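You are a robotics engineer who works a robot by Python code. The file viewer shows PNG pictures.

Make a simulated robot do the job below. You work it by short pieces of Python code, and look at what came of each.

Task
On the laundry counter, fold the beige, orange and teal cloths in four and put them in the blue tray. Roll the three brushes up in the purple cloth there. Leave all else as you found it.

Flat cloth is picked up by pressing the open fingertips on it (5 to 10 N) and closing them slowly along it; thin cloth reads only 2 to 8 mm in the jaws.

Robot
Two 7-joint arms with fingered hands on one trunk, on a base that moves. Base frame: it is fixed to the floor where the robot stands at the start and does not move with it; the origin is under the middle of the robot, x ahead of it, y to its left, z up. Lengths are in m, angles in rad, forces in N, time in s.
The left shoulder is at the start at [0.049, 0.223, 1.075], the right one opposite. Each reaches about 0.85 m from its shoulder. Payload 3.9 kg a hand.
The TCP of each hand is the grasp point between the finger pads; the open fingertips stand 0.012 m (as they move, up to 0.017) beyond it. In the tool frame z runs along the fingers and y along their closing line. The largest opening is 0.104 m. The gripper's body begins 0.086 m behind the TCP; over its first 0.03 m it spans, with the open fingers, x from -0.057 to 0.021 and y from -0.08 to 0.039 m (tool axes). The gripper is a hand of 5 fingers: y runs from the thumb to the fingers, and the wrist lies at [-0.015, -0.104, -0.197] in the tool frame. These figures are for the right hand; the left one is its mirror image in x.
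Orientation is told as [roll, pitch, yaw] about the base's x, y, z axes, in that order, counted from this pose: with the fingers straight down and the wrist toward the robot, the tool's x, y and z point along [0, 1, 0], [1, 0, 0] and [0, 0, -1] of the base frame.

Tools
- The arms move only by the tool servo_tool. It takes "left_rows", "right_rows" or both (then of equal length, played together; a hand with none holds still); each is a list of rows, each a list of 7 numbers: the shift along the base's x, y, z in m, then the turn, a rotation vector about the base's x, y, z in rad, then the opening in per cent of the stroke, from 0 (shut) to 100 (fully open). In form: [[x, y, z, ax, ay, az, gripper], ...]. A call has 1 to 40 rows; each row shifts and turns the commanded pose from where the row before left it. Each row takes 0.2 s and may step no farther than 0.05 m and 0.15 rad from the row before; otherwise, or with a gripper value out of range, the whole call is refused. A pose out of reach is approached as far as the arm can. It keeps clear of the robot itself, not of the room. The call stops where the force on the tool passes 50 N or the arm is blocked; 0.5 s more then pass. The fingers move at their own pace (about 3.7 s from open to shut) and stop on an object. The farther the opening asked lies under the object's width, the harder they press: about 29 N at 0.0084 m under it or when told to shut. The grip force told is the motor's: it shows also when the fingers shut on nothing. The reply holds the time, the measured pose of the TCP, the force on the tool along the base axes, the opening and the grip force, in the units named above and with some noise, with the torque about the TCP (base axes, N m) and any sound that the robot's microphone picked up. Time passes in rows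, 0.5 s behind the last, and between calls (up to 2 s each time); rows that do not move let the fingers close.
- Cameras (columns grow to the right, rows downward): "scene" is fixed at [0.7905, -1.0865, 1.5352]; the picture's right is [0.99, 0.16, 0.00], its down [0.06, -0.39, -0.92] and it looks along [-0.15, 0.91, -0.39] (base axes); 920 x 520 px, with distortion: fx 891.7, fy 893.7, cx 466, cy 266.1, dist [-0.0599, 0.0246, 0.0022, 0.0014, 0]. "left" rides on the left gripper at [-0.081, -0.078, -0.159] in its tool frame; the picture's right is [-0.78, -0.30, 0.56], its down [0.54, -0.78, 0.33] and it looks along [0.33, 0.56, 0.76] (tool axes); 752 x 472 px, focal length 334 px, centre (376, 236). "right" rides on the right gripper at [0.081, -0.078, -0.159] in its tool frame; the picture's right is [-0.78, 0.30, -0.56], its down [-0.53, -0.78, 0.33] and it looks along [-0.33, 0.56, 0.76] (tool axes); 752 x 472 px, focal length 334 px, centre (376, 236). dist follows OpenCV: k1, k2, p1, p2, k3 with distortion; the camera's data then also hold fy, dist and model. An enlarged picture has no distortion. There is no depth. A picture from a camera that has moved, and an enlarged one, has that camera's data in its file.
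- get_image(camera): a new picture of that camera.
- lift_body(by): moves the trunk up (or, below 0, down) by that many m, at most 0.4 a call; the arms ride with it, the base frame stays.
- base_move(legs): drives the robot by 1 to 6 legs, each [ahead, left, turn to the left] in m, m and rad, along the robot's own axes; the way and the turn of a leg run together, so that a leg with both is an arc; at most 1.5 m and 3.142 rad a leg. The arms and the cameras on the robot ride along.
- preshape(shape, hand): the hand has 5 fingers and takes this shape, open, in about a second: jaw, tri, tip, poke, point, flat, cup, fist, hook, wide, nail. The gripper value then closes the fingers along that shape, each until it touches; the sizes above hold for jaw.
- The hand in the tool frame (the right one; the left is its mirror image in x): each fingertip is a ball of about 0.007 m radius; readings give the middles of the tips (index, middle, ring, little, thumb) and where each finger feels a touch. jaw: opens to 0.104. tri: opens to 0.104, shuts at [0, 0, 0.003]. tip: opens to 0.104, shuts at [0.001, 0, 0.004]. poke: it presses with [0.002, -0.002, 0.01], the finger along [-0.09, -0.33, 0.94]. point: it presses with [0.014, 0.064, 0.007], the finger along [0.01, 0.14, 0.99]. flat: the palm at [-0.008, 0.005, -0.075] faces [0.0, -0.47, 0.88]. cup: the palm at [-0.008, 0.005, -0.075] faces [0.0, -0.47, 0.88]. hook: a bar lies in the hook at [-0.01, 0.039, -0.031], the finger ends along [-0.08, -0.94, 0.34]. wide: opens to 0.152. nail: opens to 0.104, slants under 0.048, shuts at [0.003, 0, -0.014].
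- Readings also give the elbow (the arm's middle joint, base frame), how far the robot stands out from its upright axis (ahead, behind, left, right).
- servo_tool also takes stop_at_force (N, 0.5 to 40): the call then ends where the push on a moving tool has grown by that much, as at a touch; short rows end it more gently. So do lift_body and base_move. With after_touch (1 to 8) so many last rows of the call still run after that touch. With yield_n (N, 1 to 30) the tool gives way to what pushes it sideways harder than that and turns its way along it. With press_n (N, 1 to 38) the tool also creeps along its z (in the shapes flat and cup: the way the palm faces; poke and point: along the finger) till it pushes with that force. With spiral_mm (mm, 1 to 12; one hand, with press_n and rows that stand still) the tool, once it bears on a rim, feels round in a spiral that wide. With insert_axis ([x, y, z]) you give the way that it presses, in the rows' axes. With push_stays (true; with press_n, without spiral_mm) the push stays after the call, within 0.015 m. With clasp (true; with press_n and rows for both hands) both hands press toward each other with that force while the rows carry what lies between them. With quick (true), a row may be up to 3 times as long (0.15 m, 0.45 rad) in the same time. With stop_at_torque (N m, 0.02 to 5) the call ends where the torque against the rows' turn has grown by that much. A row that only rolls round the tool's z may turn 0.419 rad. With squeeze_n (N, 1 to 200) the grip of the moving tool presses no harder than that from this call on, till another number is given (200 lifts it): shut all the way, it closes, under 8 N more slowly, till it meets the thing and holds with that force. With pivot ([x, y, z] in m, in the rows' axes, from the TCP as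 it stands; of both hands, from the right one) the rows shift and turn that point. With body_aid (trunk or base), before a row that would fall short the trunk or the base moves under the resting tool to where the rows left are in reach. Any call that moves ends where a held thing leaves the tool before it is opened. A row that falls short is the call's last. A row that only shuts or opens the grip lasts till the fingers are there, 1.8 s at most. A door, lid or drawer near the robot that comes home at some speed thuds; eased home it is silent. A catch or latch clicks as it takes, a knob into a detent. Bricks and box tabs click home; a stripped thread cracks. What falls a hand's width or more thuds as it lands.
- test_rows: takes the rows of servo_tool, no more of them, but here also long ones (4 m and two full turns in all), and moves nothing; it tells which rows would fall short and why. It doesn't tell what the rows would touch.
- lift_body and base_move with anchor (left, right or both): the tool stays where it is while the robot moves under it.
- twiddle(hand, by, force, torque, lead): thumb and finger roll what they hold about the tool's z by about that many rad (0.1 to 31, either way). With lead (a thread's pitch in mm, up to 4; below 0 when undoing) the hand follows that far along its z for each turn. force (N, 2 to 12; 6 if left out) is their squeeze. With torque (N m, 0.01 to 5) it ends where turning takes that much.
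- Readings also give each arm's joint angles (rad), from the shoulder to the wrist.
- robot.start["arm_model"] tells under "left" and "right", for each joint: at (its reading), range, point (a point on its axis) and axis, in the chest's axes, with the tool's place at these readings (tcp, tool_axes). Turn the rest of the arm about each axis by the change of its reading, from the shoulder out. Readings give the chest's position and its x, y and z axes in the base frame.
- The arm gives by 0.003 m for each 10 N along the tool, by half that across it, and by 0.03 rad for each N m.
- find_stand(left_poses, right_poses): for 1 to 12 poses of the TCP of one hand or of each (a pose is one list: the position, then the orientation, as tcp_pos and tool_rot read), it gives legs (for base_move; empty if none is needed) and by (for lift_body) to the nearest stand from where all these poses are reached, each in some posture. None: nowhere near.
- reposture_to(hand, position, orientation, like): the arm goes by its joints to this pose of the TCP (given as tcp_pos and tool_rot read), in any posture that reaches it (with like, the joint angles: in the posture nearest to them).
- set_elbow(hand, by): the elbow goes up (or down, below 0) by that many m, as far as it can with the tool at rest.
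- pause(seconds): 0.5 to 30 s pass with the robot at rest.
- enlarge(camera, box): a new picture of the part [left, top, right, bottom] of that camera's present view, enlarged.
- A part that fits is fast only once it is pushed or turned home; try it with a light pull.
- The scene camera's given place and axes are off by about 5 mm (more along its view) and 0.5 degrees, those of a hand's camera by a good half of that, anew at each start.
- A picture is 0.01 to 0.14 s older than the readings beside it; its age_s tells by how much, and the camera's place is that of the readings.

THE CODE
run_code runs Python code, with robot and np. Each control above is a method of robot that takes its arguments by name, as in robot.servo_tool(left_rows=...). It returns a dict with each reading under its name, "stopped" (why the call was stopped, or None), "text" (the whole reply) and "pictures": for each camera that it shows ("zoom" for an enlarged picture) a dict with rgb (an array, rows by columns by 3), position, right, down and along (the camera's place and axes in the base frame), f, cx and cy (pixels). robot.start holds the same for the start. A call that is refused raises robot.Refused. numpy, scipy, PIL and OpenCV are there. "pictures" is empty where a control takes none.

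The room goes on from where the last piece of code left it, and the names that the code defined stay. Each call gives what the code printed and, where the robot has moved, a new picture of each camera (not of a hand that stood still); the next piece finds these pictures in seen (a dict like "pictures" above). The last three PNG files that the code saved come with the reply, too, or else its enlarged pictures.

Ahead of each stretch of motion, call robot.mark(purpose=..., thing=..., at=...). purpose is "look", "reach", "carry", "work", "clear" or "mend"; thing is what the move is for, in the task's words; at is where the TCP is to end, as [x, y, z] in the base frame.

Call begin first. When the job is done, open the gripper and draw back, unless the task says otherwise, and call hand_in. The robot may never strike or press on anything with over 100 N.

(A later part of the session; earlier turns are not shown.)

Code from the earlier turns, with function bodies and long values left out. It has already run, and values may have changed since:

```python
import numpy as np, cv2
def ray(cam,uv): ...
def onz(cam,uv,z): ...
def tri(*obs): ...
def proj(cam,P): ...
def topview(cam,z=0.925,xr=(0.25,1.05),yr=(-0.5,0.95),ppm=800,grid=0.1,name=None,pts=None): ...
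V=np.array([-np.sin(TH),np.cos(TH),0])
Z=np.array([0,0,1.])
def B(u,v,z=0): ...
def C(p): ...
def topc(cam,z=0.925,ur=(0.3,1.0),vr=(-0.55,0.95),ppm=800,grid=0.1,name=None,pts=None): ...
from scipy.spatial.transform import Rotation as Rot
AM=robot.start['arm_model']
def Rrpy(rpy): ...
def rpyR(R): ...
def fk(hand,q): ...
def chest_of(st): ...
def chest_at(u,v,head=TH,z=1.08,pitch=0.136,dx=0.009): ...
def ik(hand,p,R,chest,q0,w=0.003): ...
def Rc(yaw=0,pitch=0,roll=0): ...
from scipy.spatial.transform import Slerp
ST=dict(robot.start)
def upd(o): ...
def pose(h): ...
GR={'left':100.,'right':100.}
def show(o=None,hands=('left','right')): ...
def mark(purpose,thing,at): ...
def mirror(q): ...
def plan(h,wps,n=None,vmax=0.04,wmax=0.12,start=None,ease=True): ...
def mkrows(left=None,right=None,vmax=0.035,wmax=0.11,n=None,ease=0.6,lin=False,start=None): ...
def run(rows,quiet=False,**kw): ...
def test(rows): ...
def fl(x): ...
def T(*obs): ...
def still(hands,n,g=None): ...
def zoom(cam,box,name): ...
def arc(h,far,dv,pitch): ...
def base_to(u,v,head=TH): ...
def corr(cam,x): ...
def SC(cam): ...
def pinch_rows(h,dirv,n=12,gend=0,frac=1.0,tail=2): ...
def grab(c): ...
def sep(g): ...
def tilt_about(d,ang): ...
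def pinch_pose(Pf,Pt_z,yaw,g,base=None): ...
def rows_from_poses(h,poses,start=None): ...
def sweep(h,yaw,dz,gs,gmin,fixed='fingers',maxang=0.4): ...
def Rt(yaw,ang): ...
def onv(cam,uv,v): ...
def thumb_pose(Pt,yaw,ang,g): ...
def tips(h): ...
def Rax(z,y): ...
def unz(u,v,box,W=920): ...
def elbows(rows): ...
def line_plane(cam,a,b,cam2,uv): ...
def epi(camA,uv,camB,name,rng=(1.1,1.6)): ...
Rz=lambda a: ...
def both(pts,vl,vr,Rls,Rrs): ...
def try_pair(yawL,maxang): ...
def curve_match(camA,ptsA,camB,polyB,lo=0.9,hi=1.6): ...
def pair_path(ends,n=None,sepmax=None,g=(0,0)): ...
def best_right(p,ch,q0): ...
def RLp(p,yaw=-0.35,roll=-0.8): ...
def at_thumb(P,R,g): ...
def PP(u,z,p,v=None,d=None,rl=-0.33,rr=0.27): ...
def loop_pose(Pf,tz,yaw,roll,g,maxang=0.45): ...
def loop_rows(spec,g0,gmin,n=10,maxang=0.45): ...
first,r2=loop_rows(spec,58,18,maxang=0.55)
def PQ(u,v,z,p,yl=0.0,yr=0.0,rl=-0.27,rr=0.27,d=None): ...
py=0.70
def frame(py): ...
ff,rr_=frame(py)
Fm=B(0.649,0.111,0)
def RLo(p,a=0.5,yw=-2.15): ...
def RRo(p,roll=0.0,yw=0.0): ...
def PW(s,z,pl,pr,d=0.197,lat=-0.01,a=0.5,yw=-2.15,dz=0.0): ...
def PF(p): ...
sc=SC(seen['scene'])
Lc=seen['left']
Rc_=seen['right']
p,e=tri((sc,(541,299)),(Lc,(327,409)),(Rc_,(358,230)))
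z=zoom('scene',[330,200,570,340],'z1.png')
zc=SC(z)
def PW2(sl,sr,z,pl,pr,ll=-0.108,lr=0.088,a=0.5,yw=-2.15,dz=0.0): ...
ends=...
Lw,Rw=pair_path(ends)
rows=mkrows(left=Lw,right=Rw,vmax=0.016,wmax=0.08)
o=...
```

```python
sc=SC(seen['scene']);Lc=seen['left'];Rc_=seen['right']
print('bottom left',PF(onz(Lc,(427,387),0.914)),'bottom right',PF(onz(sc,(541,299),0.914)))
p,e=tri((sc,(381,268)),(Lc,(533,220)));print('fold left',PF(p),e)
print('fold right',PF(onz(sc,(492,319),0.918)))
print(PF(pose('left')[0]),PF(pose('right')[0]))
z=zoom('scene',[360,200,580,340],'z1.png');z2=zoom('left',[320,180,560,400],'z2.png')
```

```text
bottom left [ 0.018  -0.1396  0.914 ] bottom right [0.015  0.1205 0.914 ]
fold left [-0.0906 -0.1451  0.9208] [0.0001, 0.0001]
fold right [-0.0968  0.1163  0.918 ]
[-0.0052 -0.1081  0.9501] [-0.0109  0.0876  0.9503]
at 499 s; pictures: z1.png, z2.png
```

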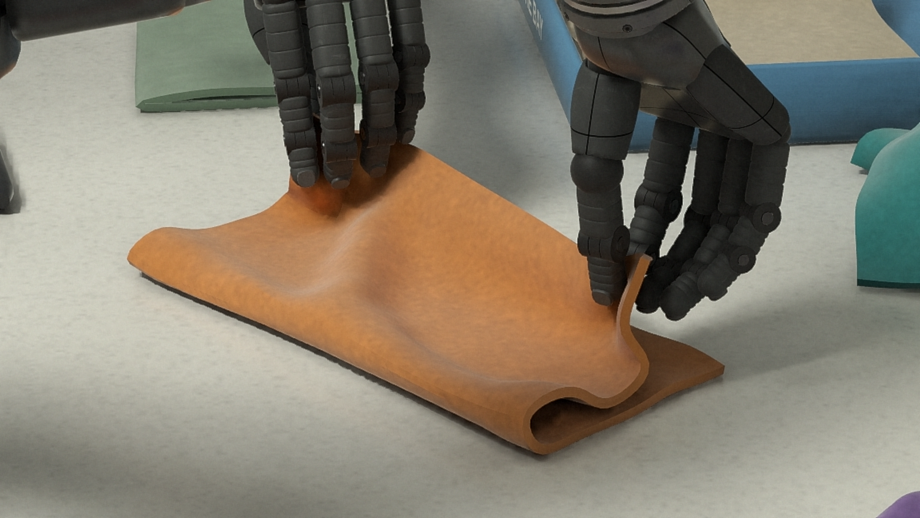

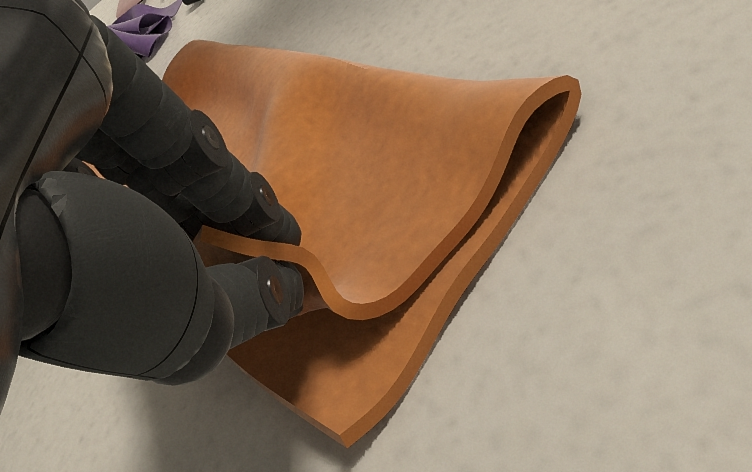

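```python
ends=[PW2(-0.022,-0.027,0.967,0.25,0.25,a=0.43,yw=-2.22,ll=-0.107,lr=0.089),PW2(-0.052,-0.054,0.974,0.22,0.22,a=0.44,yw=-2.2,ll=-0.107,lr=0.089),PW2(-0.036,-0.038,0.952,0.3,0.3,a=0.42,yw=-2.25,ll=-0.107,lr=0.089)]
Lw,Rw=pair_path(ends)
rows=mkrows(left=Lw,right=Rw,vmax=0.012,wmax=0.08)
mark('work','orange cloth',Lw[-1][0]);o=run(rows)
sc=SC(grab('scene'));Lc=grab('left')
z=zoom('scene',[360,200,580,340],'z1.png');z2=zoom('left',[320,180,560,400],'z2.png')
```

```text
t 501.3 stopped: None []
left uvz [0.5523 0.1695 0.9516] rpy [ 0.04 -0.51 -1.54] F [-0.6 -1.4  0.6] w 0.0 g 14.3 elb [0.41 0.6  1.2 ] q [ 1.87  0.44 -2.09  1.66  0.15  0.36  1.41]
right uvz [0.6766 0.0178 0.951 ] rpy [0.  0.3 0.7] F [-1.   1.5 -0.2] w 0.0052 g 14.2 elb [ 0.38 -0.16  1.17] q [ 1.78  0.66 -1.7   1.21  1.75 -1.23 -0.17]
  >> left joints allow a turn about the tool's z of: [6.283, -3.84] | right joints allow a turn about the tool's z of: [2.443, -0.873]
at 501 s; pictures: scene, right, left, z1.png, z2.png
```

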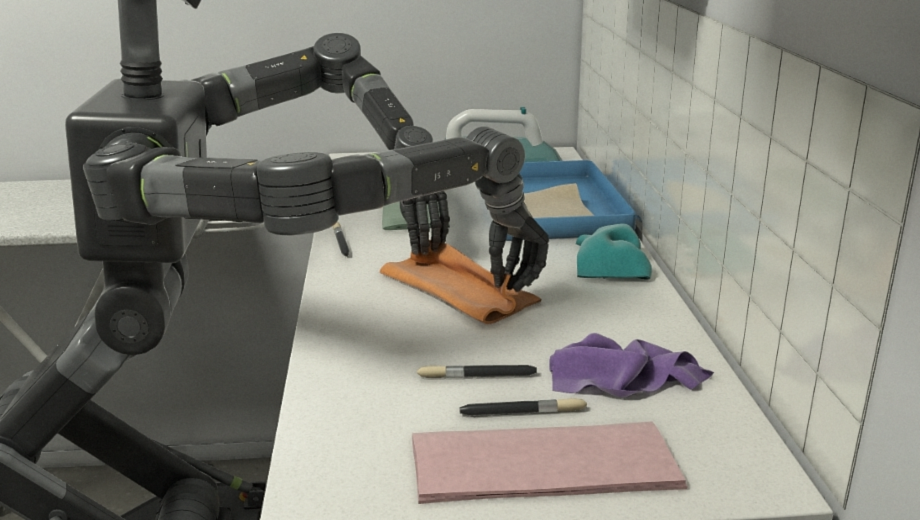

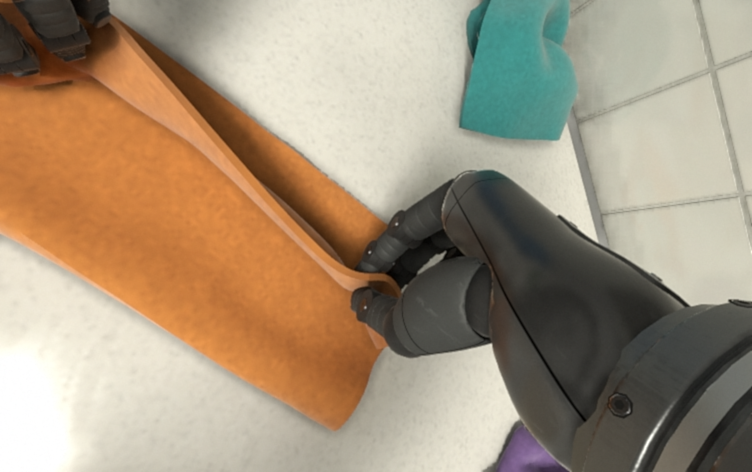

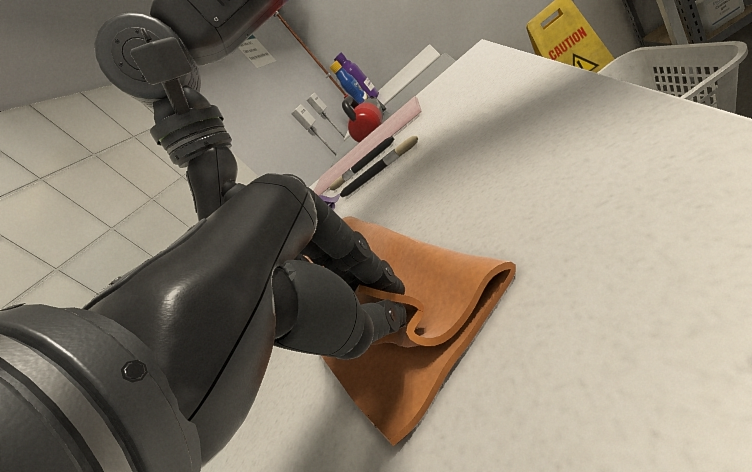

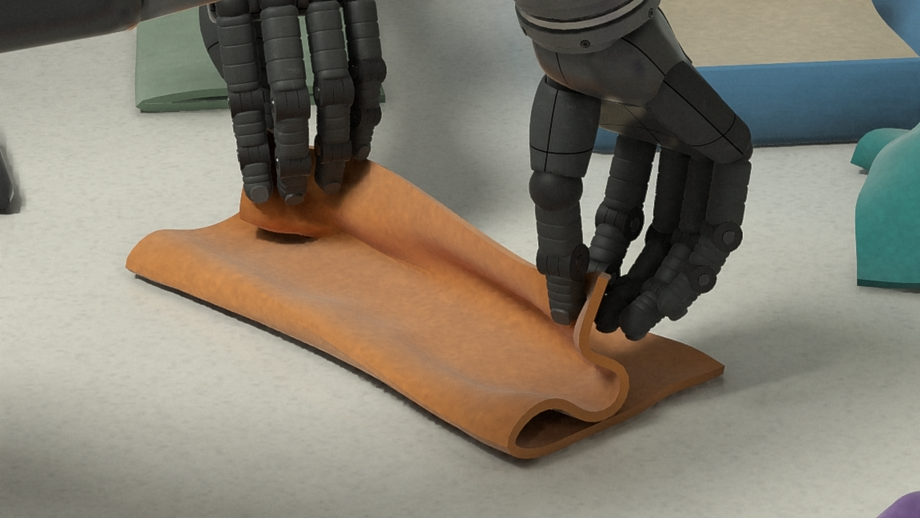

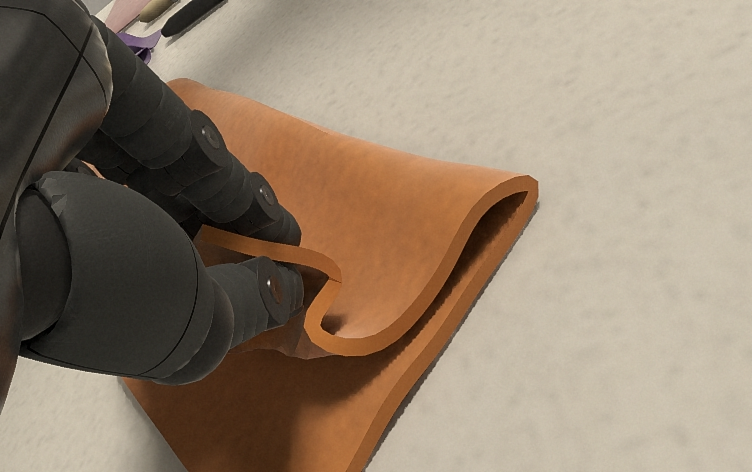

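```python
k=dict(ll=-0.107,lr=0.089)
ends=[PW2(-0.06,-0.062,0.99,0.2,0.15,a=0.45,yw=-2.2,**k),PW2(-0.105,-0.107,1.012,0.1,0.0,a=0.47,yw=-2.2,**k),PW2(-0.135,-0.137,1.008,0.05,-0.05,a=0.47,yw=-2.2,**k)]
Lw,Rw=pair_path(ends);rows=mkrows(left=Lw,right=Rw,vmax=0.016,wmax=0.08)
mark('mend','orange cloth',Lw[-1][0]);o=run(rows)
ends=[PW2(-0.095,-0.098,1.0,0.14,0.12,a=0.46,yw=-2.2,**k),PW2(-0.06,-0.064,0.977,0.25,0.25,a=0.44,yw=-2.22,**k),PW2(-0.031,-0.035,0.950,0.32,0.35,a=0.42,yw=-2.25,**k)]
Lw,Rw=pair_path(ends);rows=mkrows(left=Lw,right=Rw,vmax=0.014,wmax=0.08)
mark('work','orange cloth',Lw[-1][0]);o=run(rows)
sc=SC(grab('scene'));Lc=grab('left')
z=zoom('scene',[360,200,580,340],'z1.png');z2=zoom('left',[320,180,560,400],'z2.png')
```

```text
t 503.9 stopped: None []
left uvz [0.477  0.1055 1.0083] rpy [ 0.27 -0.39 -1.59] F [-0.2 -1.4  0.1] w 0.0 g 14.5 elb [0.39 0.54 1.29] q [ 2.19  0.26 -2.12  1.98  0.22 -0.1   1.52]
right uvz [ 0.6013 -0.0457  1.0085] rpy [ 0.   -0.05  0.7 ] F [-0.7  1.6 -0.4] w 0.005 g 14.4 elb [ 0.26 -0.27  1.16] q [ 1.79  1.18 -1.55  1.72  1.77 -1.03 -0.18]
  >> left joints allow a turn about the tool's z of: [2.618, -2.618] | right joints allow a turn about the tool's z of: [3.316, -2.618]
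t 506.7 stopped: None []
left uvz [0.5568 0.1733 0.9498] rpy [ 0.03 -0.52 -1.54] F [-0.7 -1.5  0.1] w 0.0 g 13.9 elb [0.41 0.6  1.19] q [ 1.87  0.45 -2.09  1.64  0.16  0.38  1.4 ]
right uvz [0.6797 0.0208 0.9495] rpy [-0.    0.34  0.7 ] F [-0.7  1.3 -0.1] w 0.005 g 14.4 elb [ 0.39 -0.15  1.17] q [ 1.77  0.62 -1.68  1.16  1.73 -1.28 -0.18]
  >> left joints allow a turn about the tool's z of: [6.283, -3.316] | right joints allow a turn about the tool's z of: [2.443, -0.698]
at 507 s; pictures: scene, right, left, z1.png, z2.png
```

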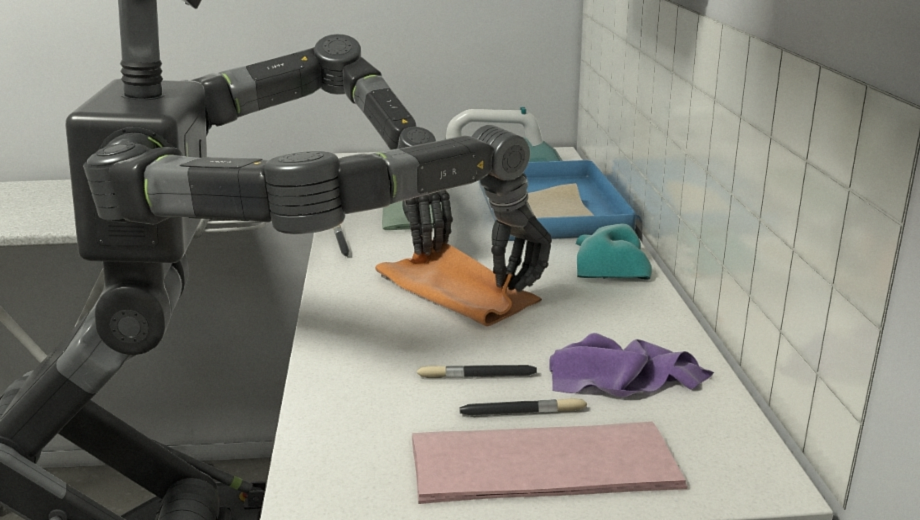

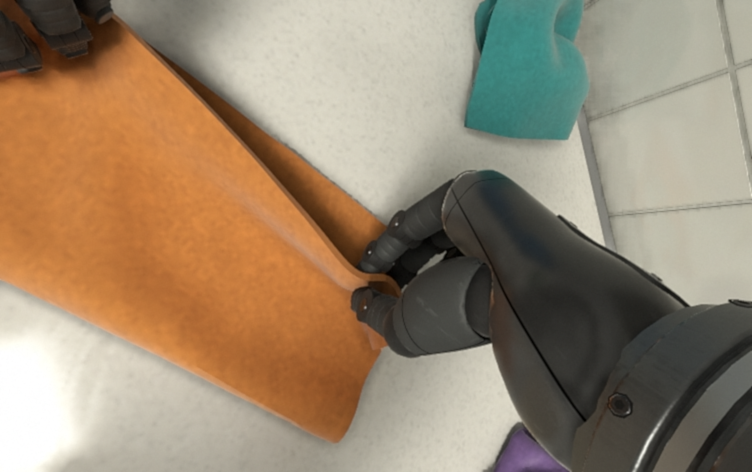

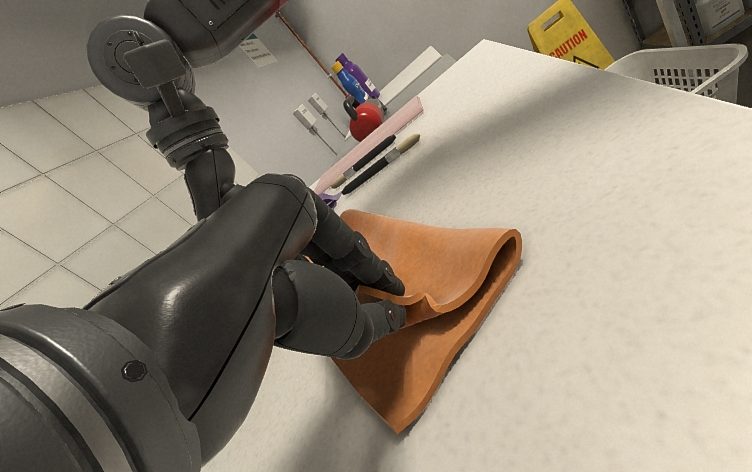

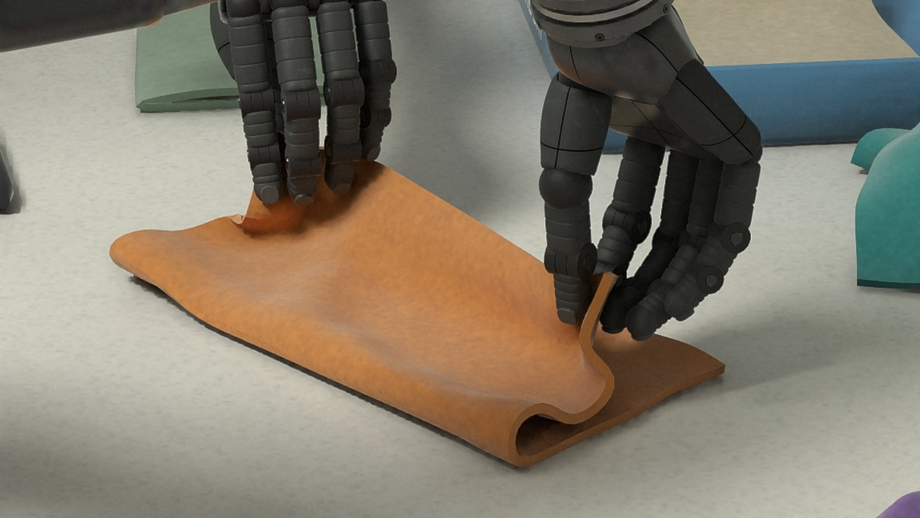

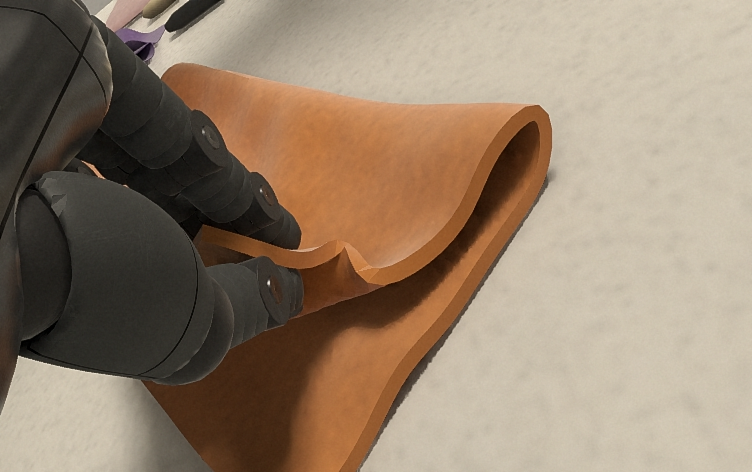

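```python
p,e=tri((sc,(375,267)),(Lc,(521,238)));print('fold left',PF(p),e,'fold right',PF(onz(sc,(484,322),0.918)))
pl,Rl=pose('left');pr,Rr=pose('right')
ol=(ff*0.85-rr_*0.5)
mark('clear','orange cloth',pl+0.06*ol+0.08*Z)
r1={'left_rows':[[*fl(0.002*ol),0,0,0,g] for g in (8.,16.,24.)],'right_rows':[[*fl(0.002*ff),0,0,0,g] for g in (8.,16.,24.)]}
r2=mkrows(left=[(pl+0.03*ol+0.001*Z,Rl,26),(pl+0.055*ol+0.012*Z,Rl,28),(pl+0.065*ol+0.08*Z,Rl,35)],right=[(pr+0.03*ff+0.001*Z,Rr,26),(pr+0.052*ff+0.012*Z,Rr,28),(pr+0.055*ff+0.08*Z,Rz(py)@Rc(0,0.15,0),35)],vmax=0.018,start={'left':(pl+0.006*ol,Rl,24),'right':(pr+0.006*ff,Rr,24)})
rows={k:r1[k]+r2[k] for k in r1}
o=test(rows)
if 'every row' in o['text']: o=run(rows)
z=zoom('scene',[360,200,580,340],'z1.png')
```

```text
fold left [-0.1008 -0.1475  0.9253] [0.0006, 0.0006] fold right [-0.1125  0.1143  0.918 ]
Traceback (most recent call last):
  File "code193", line 6, in <module>
    r2=mkrows(left=[(pl+0.03*ol+0.001*Z,Rl,26),(pl+0.055*ol+0.012*Z,Rl,28),(pl+0.065*ol+0.08*Z,Rl,35)],right=[(pr+0.03*ff+0.001*Z,Rr,26),(pr+0.052*ff+0.012*Z,Rr,28),(pr+0.055*ff+0.08*Z,Rz(py)@Rc(0,0.15,0),35)],vmax=0.018,start={'left':(pl+0.006*ol,Rl,24),'right':(pr+0.006*ff,Rr,24)})
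  File "code8", line 17, in mkrows
    pl={h:plan(h,w,vmax=vmax,wmax=wmax,start=(start or {}).get(h)) for h,w in (('left',left),('right',right)) if w}
          ~~~~^^^^^^^^^^^^^^^^^^^^^^^^^^^^^^^^^^^^^^^^^^^^^^^^^^^^
  File "code8", line 10, in plan
    p0,Rs=pose(h) if start is None else start
    ^^^^^
ValueError: too many values to unpack (expected 2)
at 507 s; pictures: none, as the robot has not moved
```

```python
def release(hs,ways,g=24.,vmax=0.018,ease_dir=None):
    "hs: {hand: direction}; ways: {hand: waypoints}"
    old=dict(GR);st={}
    r1={}
    for h,d in hs.items():
        p,R=pose(h);r1[h+'_rows']=[[*fl(0.002*d),0,0,0,float(x)] for x in (g/3,2*g/3,g)];st[h]=(p+0.006*d,R);GR[h]=g
    r2=mkrows(**ways,vmax=vmax,start=st);GR.update(old)
    return {k:r1[k]+r2[k] for k in r1}
rows=release({'left':ol,'right':ff},dict(left=[(pl+0.03*ol+0.001*Z,Rl,26),(pl+0.055*ol+0.012*Z,Rl,28),(pl+0.065*ol+0.08*Z,Rl,35)],right=[(pr+0.03*ff+0.001*Z,Rr,26),(pr+0.052*ff+0.012*Z,Rr,28),(pr+0.055*ff+0.08*Z,Rz(py)@Rc(0,0.15,0),35)]))
print(np.round(np.array(rows['left_rows'])[:,6]))
o=test(rows)
if 'every row' in o['text']:
    o=run(rows)
    z=zoom('scene',[360,200,580,340],'z1.png')
```

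```text
[ 8. 16. 24. 25. 26. 27. 29. 31. 33. 34. 35.]
11 rows: every row is in reach
left fingertips at the last pose, as now bent (base frame): [[0.497, 0.366, 1.028], [0.512, 0.372, 1.028], [0.528, 0.379, 1.03], [0.539, 0.389, 1.042], [0.5, 0.38, 1.021]]
right fingertips at the last pose, as now bent (base frame): [[0.684, 0.248, 1.025], [0.698, 0.236, 1.027], [0.71, 0.225, 1.028], [0.725, 0.219, 1.041], [0.68, 0.234, 1.03]]
t 509.3 stopped: None []
left uvz [0.5782 0.2339 1.03  ] rpy [ 0.03 -0.52 -1.54] F [-0.9 -0.8  0.3] w 0.0362 g 0.0 elb [0.38 0.63 1.24] q [ 2.07  0.56 -2.15  1.61  0.14  0.59  1.53]
right uvz [0.7218 0.0552 1.0308] rpy [0.   0.15 0.7 ] F [-0.3  0.8 -0.6] w 0.0356 g 0.0 elb [ 0.4  -0.12  1.19] q [ 1.84  0.54 -1.59  1.02  1.78 -1.25 -0.23]
  >> left joints allow a turn about the tool's z of: [6.283, -4.014] | right joints allow a turn about the tool's z of: [2.094, -0.524]
at 509 s; pictures: scene, right, left, z1.png
```

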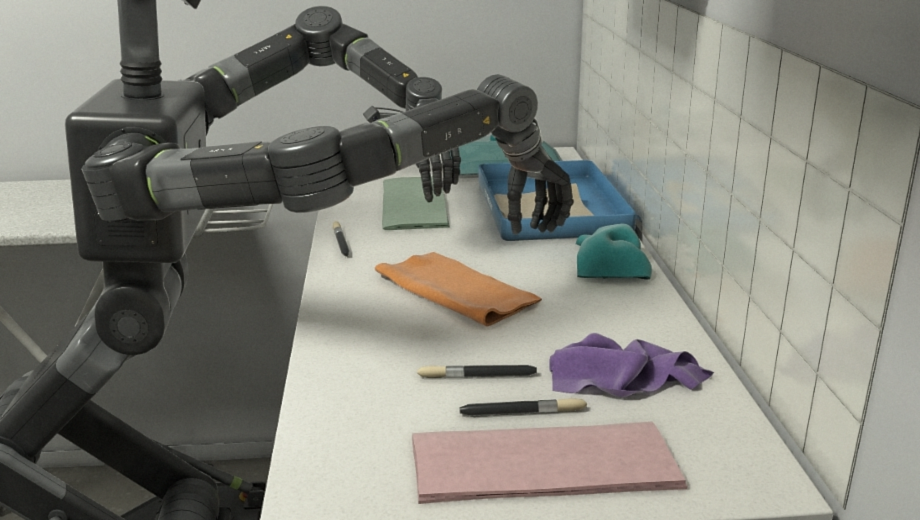

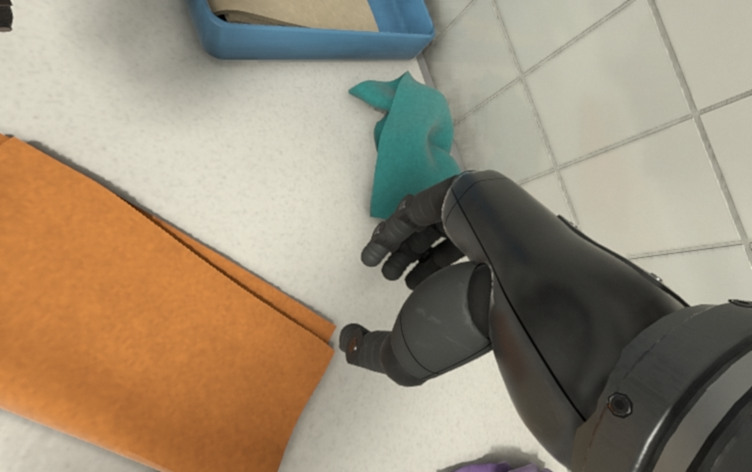

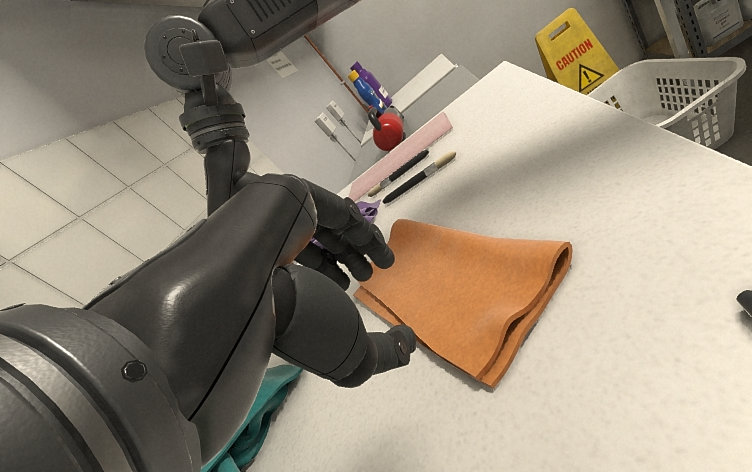

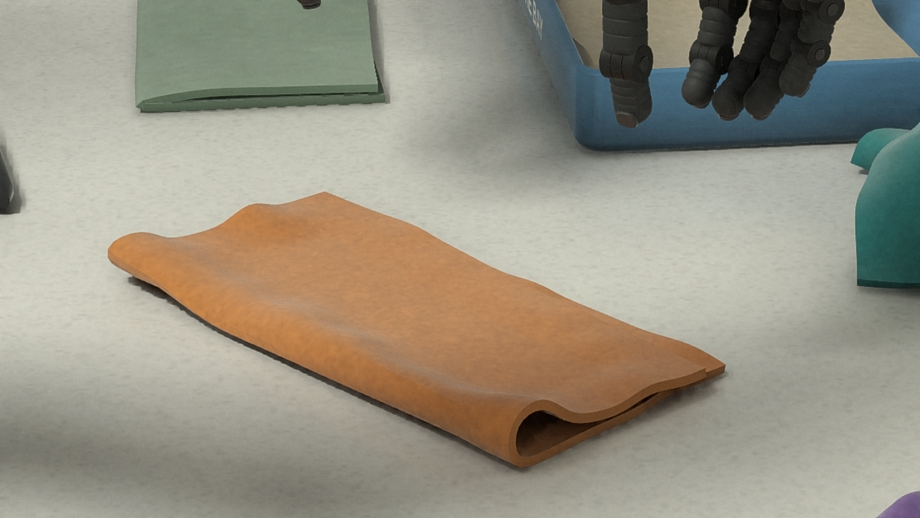

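```python
import linecache
ks=sorted([k for k in linecache.cache if k.startswith('code')],key=lambda s:int(s[4:]))
print(len(ks),ks[-3:])
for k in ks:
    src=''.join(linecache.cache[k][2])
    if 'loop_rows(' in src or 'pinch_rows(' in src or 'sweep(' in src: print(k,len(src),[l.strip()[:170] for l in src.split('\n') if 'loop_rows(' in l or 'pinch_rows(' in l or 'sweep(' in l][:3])
```

```text
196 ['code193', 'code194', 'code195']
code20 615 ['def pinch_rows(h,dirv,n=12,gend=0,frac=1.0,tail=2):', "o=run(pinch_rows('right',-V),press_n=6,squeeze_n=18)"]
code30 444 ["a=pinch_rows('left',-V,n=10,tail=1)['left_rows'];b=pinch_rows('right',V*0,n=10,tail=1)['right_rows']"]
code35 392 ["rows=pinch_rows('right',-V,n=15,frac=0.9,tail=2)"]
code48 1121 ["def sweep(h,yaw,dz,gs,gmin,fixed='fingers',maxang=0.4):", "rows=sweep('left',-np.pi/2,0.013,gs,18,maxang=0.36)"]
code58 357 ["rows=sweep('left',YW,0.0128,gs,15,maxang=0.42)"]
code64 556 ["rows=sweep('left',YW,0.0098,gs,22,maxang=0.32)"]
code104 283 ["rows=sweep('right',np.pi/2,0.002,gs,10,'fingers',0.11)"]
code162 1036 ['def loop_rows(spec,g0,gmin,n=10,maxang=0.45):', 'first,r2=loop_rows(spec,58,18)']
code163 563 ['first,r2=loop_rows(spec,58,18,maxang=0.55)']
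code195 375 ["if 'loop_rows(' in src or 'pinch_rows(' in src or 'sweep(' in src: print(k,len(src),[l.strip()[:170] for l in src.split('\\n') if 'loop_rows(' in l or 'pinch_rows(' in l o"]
at 509 s; pictures: none, as the robot has not moved
```

```python
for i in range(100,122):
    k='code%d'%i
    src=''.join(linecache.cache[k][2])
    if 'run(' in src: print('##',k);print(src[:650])
z2=zoom('left',[450,220,610,400],'z2.png')
```

```text
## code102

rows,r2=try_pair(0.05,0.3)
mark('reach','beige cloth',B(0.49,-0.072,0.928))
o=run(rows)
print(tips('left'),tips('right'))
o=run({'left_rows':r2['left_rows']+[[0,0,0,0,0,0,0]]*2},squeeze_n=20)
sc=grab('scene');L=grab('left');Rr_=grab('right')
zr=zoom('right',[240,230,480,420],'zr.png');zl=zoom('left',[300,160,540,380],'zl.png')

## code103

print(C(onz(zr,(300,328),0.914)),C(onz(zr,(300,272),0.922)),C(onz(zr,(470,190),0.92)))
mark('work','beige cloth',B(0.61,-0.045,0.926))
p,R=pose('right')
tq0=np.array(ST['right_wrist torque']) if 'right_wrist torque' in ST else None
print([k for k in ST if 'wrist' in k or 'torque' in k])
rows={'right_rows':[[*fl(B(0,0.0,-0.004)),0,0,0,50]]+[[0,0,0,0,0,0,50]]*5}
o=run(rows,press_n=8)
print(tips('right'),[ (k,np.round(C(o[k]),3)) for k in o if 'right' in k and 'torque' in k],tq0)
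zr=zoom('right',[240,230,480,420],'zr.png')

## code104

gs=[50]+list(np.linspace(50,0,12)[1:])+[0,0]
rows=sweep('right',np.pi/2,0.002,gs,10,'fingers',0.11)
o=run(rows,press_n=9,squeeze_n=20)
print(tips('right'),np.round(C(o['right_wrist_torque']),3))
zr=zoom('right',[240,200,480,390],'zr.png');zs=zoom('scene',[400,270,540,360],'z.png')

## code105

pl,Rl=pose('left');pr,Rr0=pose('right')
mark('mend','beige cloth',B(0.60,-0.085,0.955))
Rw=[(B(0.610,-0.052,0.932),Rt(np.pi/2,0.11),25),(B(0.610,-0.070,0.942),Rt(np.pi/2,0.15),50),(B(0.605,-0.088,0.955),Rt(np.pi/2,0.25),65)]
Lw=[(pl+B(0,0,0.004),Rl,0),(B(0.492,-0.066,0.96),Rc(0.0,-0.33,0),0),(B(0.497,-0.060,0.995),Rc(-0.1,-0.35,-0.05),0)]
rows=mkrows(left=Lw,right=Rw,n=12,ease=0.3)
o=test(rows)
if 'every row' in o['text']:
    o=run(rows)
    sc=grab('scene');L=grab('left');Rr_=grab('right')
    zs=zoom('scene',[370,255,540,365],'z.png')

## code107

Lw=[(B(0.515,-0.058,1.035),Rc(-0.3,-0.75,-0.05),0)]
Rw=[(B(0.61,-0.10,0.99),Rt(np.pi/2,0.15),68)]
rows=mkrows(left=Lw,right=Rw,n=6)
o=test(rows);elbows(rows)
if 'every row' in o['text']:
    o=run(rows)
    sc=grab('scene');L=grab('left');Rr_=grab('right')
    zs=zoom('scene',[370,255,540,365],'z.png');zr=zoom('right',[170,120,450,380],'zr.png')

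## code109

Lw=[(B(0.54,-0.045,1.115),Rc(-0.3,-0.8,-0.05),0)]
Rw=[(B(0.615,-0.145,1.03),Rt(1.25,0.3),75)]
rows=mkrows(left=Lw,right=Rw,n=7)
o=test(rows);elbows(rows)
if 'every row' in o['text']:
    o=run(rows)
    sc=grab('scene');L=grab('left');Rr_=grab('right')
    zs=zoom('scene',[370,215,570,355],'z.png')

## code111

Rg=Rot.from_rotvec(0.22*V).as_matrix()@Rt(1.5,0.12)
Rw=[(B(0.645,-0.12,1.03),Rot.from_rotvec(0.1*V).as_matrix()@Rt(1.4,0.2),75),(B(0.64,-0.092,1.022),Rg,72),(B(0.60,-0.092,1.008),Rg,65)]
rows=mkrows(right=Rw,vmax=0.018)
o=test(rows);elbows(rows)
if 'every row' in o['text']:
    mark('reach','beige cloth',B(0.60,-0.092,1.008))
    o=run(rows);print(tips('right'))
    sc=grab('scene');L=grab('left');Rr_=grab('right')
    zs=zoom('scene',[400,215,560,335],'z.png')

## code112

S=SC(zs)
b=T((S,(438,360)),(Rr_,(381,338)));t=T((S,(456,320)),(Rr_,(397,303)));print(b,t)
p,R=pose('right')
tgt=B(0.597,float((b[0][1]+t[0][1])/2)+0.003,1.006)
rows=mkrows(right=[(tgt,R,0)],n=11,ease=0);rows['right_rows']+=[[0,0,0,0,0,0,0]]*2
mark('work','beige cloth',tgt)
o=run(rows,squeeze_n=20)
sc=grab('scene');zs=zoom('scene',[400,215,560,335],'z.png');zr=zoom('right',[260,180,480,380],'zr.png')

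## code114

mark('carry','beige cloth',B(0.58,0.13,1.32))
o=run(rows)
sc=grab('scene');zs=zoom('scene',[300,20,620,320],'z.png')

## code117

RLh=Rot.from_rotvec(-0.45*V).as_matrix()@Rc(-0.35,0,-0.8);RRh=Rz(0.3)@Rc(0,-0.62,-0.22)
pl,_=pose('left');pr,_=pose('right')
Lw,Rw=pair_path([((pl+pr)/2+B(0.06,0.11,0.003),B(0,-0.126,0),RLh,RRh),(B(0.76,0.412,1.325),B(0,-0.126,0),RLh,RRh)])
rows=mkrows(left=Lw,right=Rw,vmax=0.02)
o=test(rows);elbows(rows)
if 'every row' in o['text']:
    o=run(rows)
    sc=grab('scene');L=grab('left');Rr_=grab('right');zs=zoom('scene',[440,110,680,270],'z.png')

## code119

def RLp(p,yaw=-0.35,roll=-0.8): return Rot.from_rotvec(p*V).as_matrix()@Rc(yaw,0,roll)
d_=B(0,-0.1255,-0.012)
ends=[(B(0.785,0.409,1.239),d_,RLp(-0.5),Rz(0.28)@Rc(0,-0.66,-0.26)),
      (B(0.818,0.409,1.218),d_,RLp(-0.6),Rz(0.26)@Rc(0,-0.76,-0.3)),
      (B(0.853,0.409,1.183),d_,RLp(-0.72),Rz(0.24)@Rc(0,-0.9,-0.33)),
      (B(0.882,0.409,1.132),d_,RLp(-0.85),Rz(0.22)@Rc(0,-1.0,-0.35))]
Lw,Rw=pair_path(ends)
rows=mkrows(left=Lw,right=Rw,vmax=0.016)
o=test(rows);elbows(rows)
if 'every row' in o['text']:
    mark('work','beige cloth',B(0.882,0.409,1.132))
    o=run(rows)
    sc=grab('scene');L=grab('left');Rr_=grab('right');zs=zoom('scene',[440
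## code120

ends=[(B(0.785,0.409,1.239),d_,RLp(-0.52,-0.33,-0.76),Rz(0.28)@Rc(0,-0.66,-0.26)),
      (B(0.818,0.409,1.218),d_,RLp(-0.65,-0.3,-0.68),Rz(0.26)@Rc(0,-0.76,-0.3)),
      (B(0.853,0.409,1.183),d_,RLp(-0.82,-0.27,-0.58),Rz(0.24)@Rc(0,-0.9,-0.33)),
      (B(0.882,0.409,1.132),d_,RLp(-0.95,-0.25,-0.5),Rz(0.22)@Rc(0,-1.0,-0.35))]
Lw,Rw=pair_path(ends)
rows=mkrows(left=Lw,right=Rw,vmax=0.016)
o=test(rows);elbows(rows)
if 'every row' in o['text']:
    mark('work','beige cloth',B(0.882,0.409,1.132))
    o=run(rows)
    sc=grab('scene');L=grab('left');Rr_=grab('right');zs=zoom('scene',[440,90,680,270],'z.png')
at 509 s; pictures: z2.png
```

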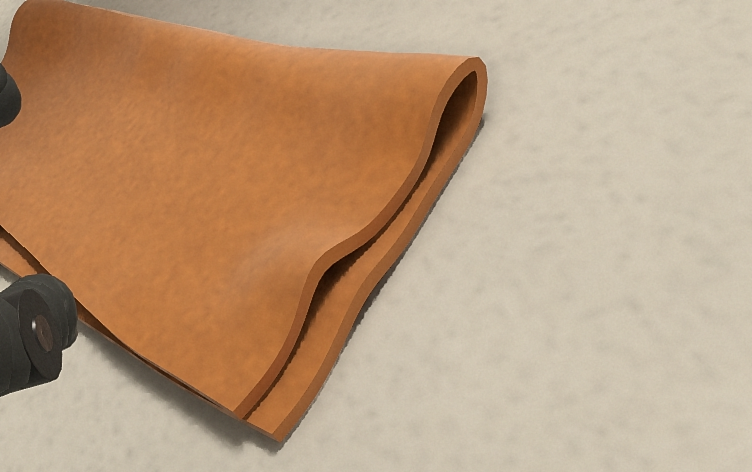

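```python
print(ST['robot x, y, heading'],ST['trunk travel left (down, up)'],C(ST['chest position']))
```

```text
[0.0207, 0.2635, 0.258] [-0.252, 0.14] [0.07746041 0.25077004 1.1367    ]
at 509 s; pictures: none, as the robot has not moved
```

```python
def S_(s,l,z): return Fm+s*ff+l*rr_+z*Z
py2=py-np.pi/2
def Rp(yaw,p,roll): return Rz(yaw)@Rot.from_rotvec(p*V).as_matrix()@Rc(0,0,roll)
def follow(h,poses,ch,q=None,n=6):
    q=np.array(ST[h+'_joint angles']) if q is None else q;out=[]
    p0,R0_=pose(h)
    for p,R in poses:
        sl=Slerp([0,1],Rot.from_matrix([R0_,R]))
        for s in np.linspace(0,1,n+1)[1:]:
            q,e,el=ik(h,p0+(p-p0)*s,sl(s).as_matrix(),ch,q)
        out.append((round(e,4),np.round(C(el),2).tolist(),np.round(q,2).tolist()));p0,R0_=p,R
    return out
Rposes=[(S_(-0.082,-0.12,0.93),Rz(py-np.pi/4)@Rc(0,-0.55,0)),(S_(-0.085,-0.10,0.99),Rp(py2+0.3,-0.5,0.4)),(S_(-0.085,-0.02,1.01),Rp(py2,-0.1,0.5)),(S_(-0.088,0.07,0.955),Rp(py2,0.2,0.5))]
Lposes=[(S_(-0.005,-0.125,0.935),Rz(-1.4)@Rc(0,-0.6,0)),(S_(0,-0.10,0.99),Rp(py2-0.2,-0.5,-0.4)),(S_(0,-0.02,1.01),Rp(py2,-0.1,-0.45)),(S_(0,0.07,0.955),Rp(py2,0.2,-0.45))]
print(np.round(AM['right']['range'],2).tolist())
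ch0=chest_of(ST)
for dv in (0,-0.1,-0.2):
    ch=(ch0[0]+dv*V,ch0[1]);print('dv',dv)
    for h,P in (('right',Rposes),('left',Lposes)):
        for r in follow(h,P,ch): print('  ',h,r)
```

```text
[[-1.15, 2.97], [-0.4, 2.57], [-2.57, 2.57], [0.03, 2.51], [-2.86, 2.86], [-2.01, 2.01], [-3.0, 3.0]]
dv 0
   right (0.0, [0.39, -0.14, 1.06], [1.4, 0.6, -1.75, 2.45, 0.05, -1.91, 1.76])
   right (0.0, [0.4, -0.13, 1.18], [1.82, 0.56, -1.92, 2.48, 0.44, -1.98, 2.44])
   right (0.0, [0.35, -0.2, 1.18], [1.84, 0.83, -1.67, 2.27, 0.83, -1.7, 2.41])
   right (0.0, [0.3, -0.24, 1.15], [1.72, 1.04, -1.66, 1.96, 1.02, -1.27, 2.11])
   left (0.0, [0.4, 0.64, 1.15], [1.73, 0.59, -2.0, 1.7, 0.17, 0.29, 1.32])
   left (0.0, [0.41, 0.6, 1.21], [1.94, 0.46, -2.14, 1.58, 0.34, 0.41, 1.72])
   left (0.0, [0.41, 0.44, 1.29], [2.18, -0.05, -2.52, 1.14, 0.41, 0.63, 2.39])
   left (0.0322, [0.42, 0.34, 1.14], [1.67, -0.37, -1.75, 0.18, -0.87, 1.12, 2.93])
dv -0.1
   right (0.0001, [0.44, -0.11, 1.14], [1.69, 0.16, -1.95, 2.23, 0.39, -1.98, 2.13])
   right (0.0, [0.43, -0.1, 1.23], [1.95, 0.14, -1.96, 2.26, 0.72, -1.98, 2.68])
   right (0.0, [0.41, -0.2, 1.21], [1.93, 0.47, -1.76, 2.14, 0.95, -1.75, 2.64])
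   right (0.0, [0.36, -0.29, 1.17], [1.8, 0.76, -1.75, 1.95, 1.02, -1.35, 2.37])
   left (0.0, [0.35, 0.6, 1.16], [1.81, 0.81, -2.11, 1.73, 0.16, 0.5, 1.27])
   left (0.0, [0.37, 0.57, 1.22], [2.01, 0.68, -2.25, 1.62, 0.28, 0.58, 1.7])
   left (0.0, [0.4, 0.42, 1.3], [2.22, 0.19, -2.53, 1.3, 0.32, 0.66, 2.29])
   left (0.0065, [0.43, 0.27, 1.14], [1.71, -0.28, -2.53, 0.13, -0.02, 1.29, 2.73])
dv -0.2
   right (0.0, [0.44, -0.11, 1.13], [1.65, -0.13, -1.87, 1.94, 0.47, -1.98, 2.09])
   right (0.0, [0.43, -0.11, 1.22], [1.92, -0.15, -1.88, 1.96, 0.81, -1.98, 2.65])
   right (0.0, [0.44, -0.21, 1.2], [1.87, 0.16, -1.68, 1.91, 0.97, -1.85, 2.68])
   right (0.0, [0.42, -0.31, 1.16], [1.73, 0.48, -1.66, 1.84, 0.99, -1.49, 2.49])
   left (0.0, [0.31, 0.54, 1.17], [1.89, 0.98, -2.23, 1.65, 0.12, 0.75, 1.24])
   left (0.0, [0.33, 0.51, 1.21], [2.06, 0.85, -2.34, 1.55, 0.2, 0.81, 1.7])
   left (0.0, [0.38, 0.4, 1.29], [2.23, 0.42, -2.54, 1.34, 0.17, 0.77, 2.26])
   left (0.0001, [0.44, 0.26, 1.19], [1.88, -0.01, -2.54, 0.55, 0.01, 1.18, 2.6])
at 509 s; pictures: none, as the robot has not moved
```

```python
yd=py-np.pi/4
spec={'right':(S_(-0.073,-0.111,0.931),0.9197,yd,0.0)}
first,r2=loop_rows(spec,56,18,maxang=0.5)
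p1,R1=first['right']
RLw=Rz(-1.35)@Rc(0,-0.65,0)
r1=mkrows(right=[(B(0.60,0.10,1.015),Rz(0.3)@Rc(0,-0.05,0),48),(p1+B(0.005,0,0.035),R1,56),(p1,R1,56)],left=[(S_(0.02,-0.175,1.02),Rz(-1.45)@Rc(0,-0.55,0),42),(S_(0.01,-0.195,1.0),RLw,50),(S_(0.005,-0.2,0.985),RLw,55)],vmax=0.03)
al=dict(r1);al['right_rows']=r1['right_rows']+r2['right_rows'];al['left_rows']=r1['left_rows']+[[0,0,0,0,0,0,55]]*len(r2['right_rows'])
o=test(al);elbows(al)
if 'every row' in o['text']:
    mark('reach','orange cloth',p1)
    o=run(r1);print([PF(B(*t)).tolist() for t in tips('right')])
    z=zoom('scene',[320,200,500,320],'z1.png')
```

```text
24 rows: every row is in reach
left fingertips at the last pose, as now bent (base frame): [[0.445, 0.368, 0.997], [0.46, 0.376, 0.997], [0.474, 0.386, 1.0], [0.484, 0.397, 1.011], [0.431, 0.407, 0.967]]
right fingertips at the last pose, as now bent (base frame): [[0.474, 0.284, 0.934], [0.477, 0.267, 0.934], [0.479, 0.251, 0.938], [0.478, 0.235, 0.949], [0.428, 0.27, 0.915]]
left lowest elbow over the counter (12, array([0.34, 0.71, 1.18])) miss 0.0 q [ 1.86  0.86 -2.03  1.97  0.17  0.27  1.34]
right lowest elbow over the counter (19, array([ 0.4 , -0.13,  1.15])) miss 0.0 q [ 1.72  0.58 -1.92  2.44  0.44 -1.76  1.99]
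t 512.7 stopped: None []
left uvz [0.5242 0.2664 0.9855] rpy [-0.   -0.65 -1.34] F [-1.1 -0.6  0.6] w 0.056 g 0.1 elb [0.34 0.71 1.18] q [ 1.85  0.86 -2.03  1.96  0.18  0.26  1.33]
right uvz [0.486  0.1529 0.9284] rpy [-0.   -0.17 -0.09] F [-0.6  0.6 -0.2] w 0.0572 g 0.1 elb [ 0.39 -0.14  1.18] q [ 1.83  0.6  -1.89  2.4   0.75 -1.61  1.96]
  >> left joints allow a turn about the tool's z of: [6.283, -2.793] | right joints allow a turn about the tool's z of: [1.047, -1.222]
[[-0.0683, -0.1167, 0.9298], [-0.0797, -0.103, 0.9303], [-0.0921, -0.0915, 0.9348], [-0.103, -0.0803, 0.9471], [-0.1225, -0.1628, 0.9191]]
at 513 s; pictures: scene, right, left, z1.png
```

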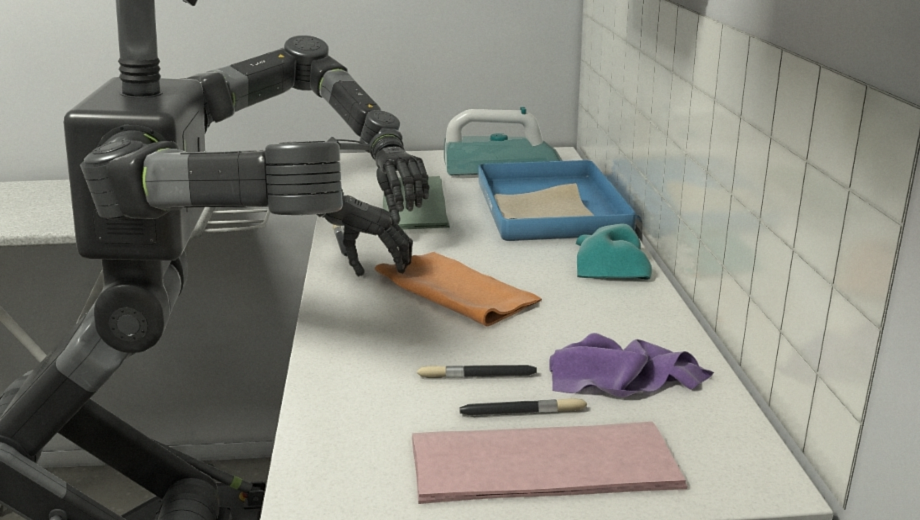

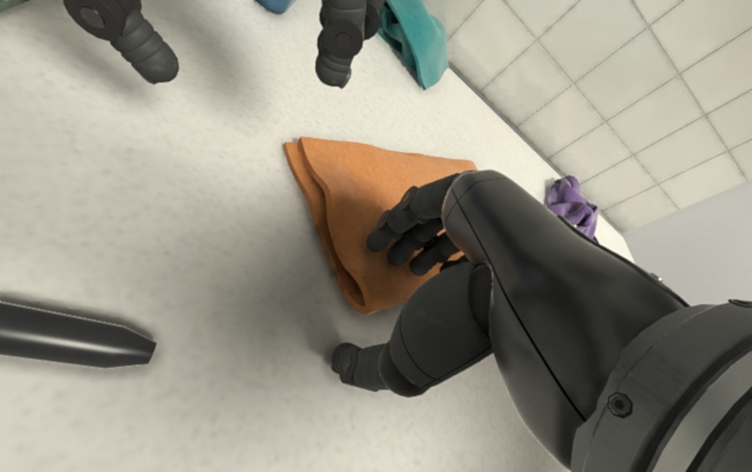

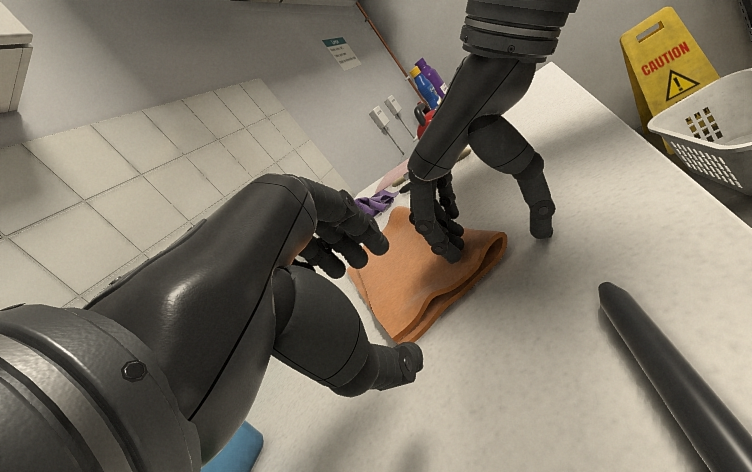

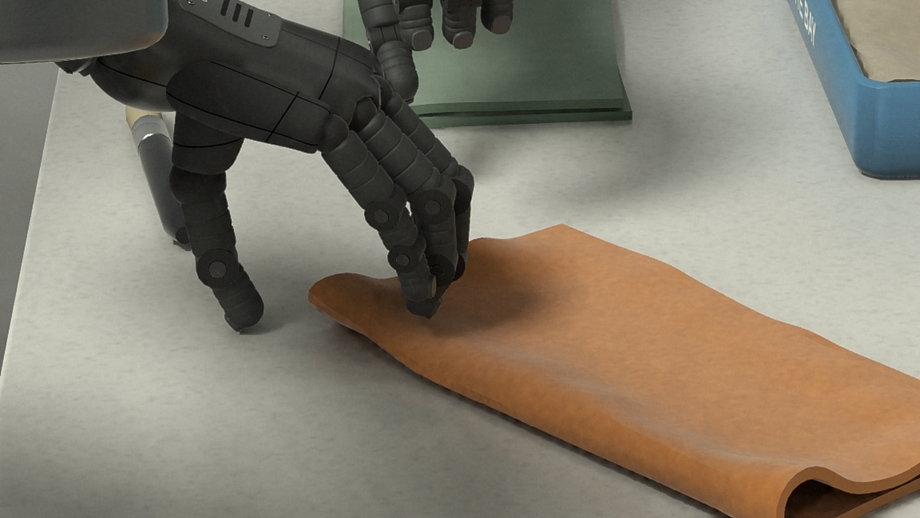

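```python
mark('work','orange cloth',first['right'][0])
o=run(r2,squeeze_n=16)
print([PF(B(*t)).tolist() for t in tips('right')])
z=zoom('scene',[320,200,500,320],'z1.png');z2=zoom('left',[370,170,570,360],'z2.png')
```

```text
t 515.6 stopped: None []
right uvz [0.5058 0.1512 0.928 ] rpy [-0.01 -0.38 -0.08] F [-0.4  0.4  0.2] w 0.012 g 16.0 elb [ 0.4  -0.13  1.17] q [ 1.78  0.55 -1.99  2.42  0.46 -1.72  2.04]
  >> left_mean force: [-0.88, -0.78, 0.45] | right_mean force: [-0.61, 0.23, 0.2] | right joints allow a turn about the tool's z of: [0.873, -1.396]
[[-0.0694, -0.1174, 0.9293], [-0.0807, -0.1055, 0.93], [-0.0978, -0.0983, 0.9311], [-0.1107, -0.0898, 0.943], [-0.0843, -0.1278, 0.9266]]
at 516 s; pictures: scene, right, z1.png, z2.png
```

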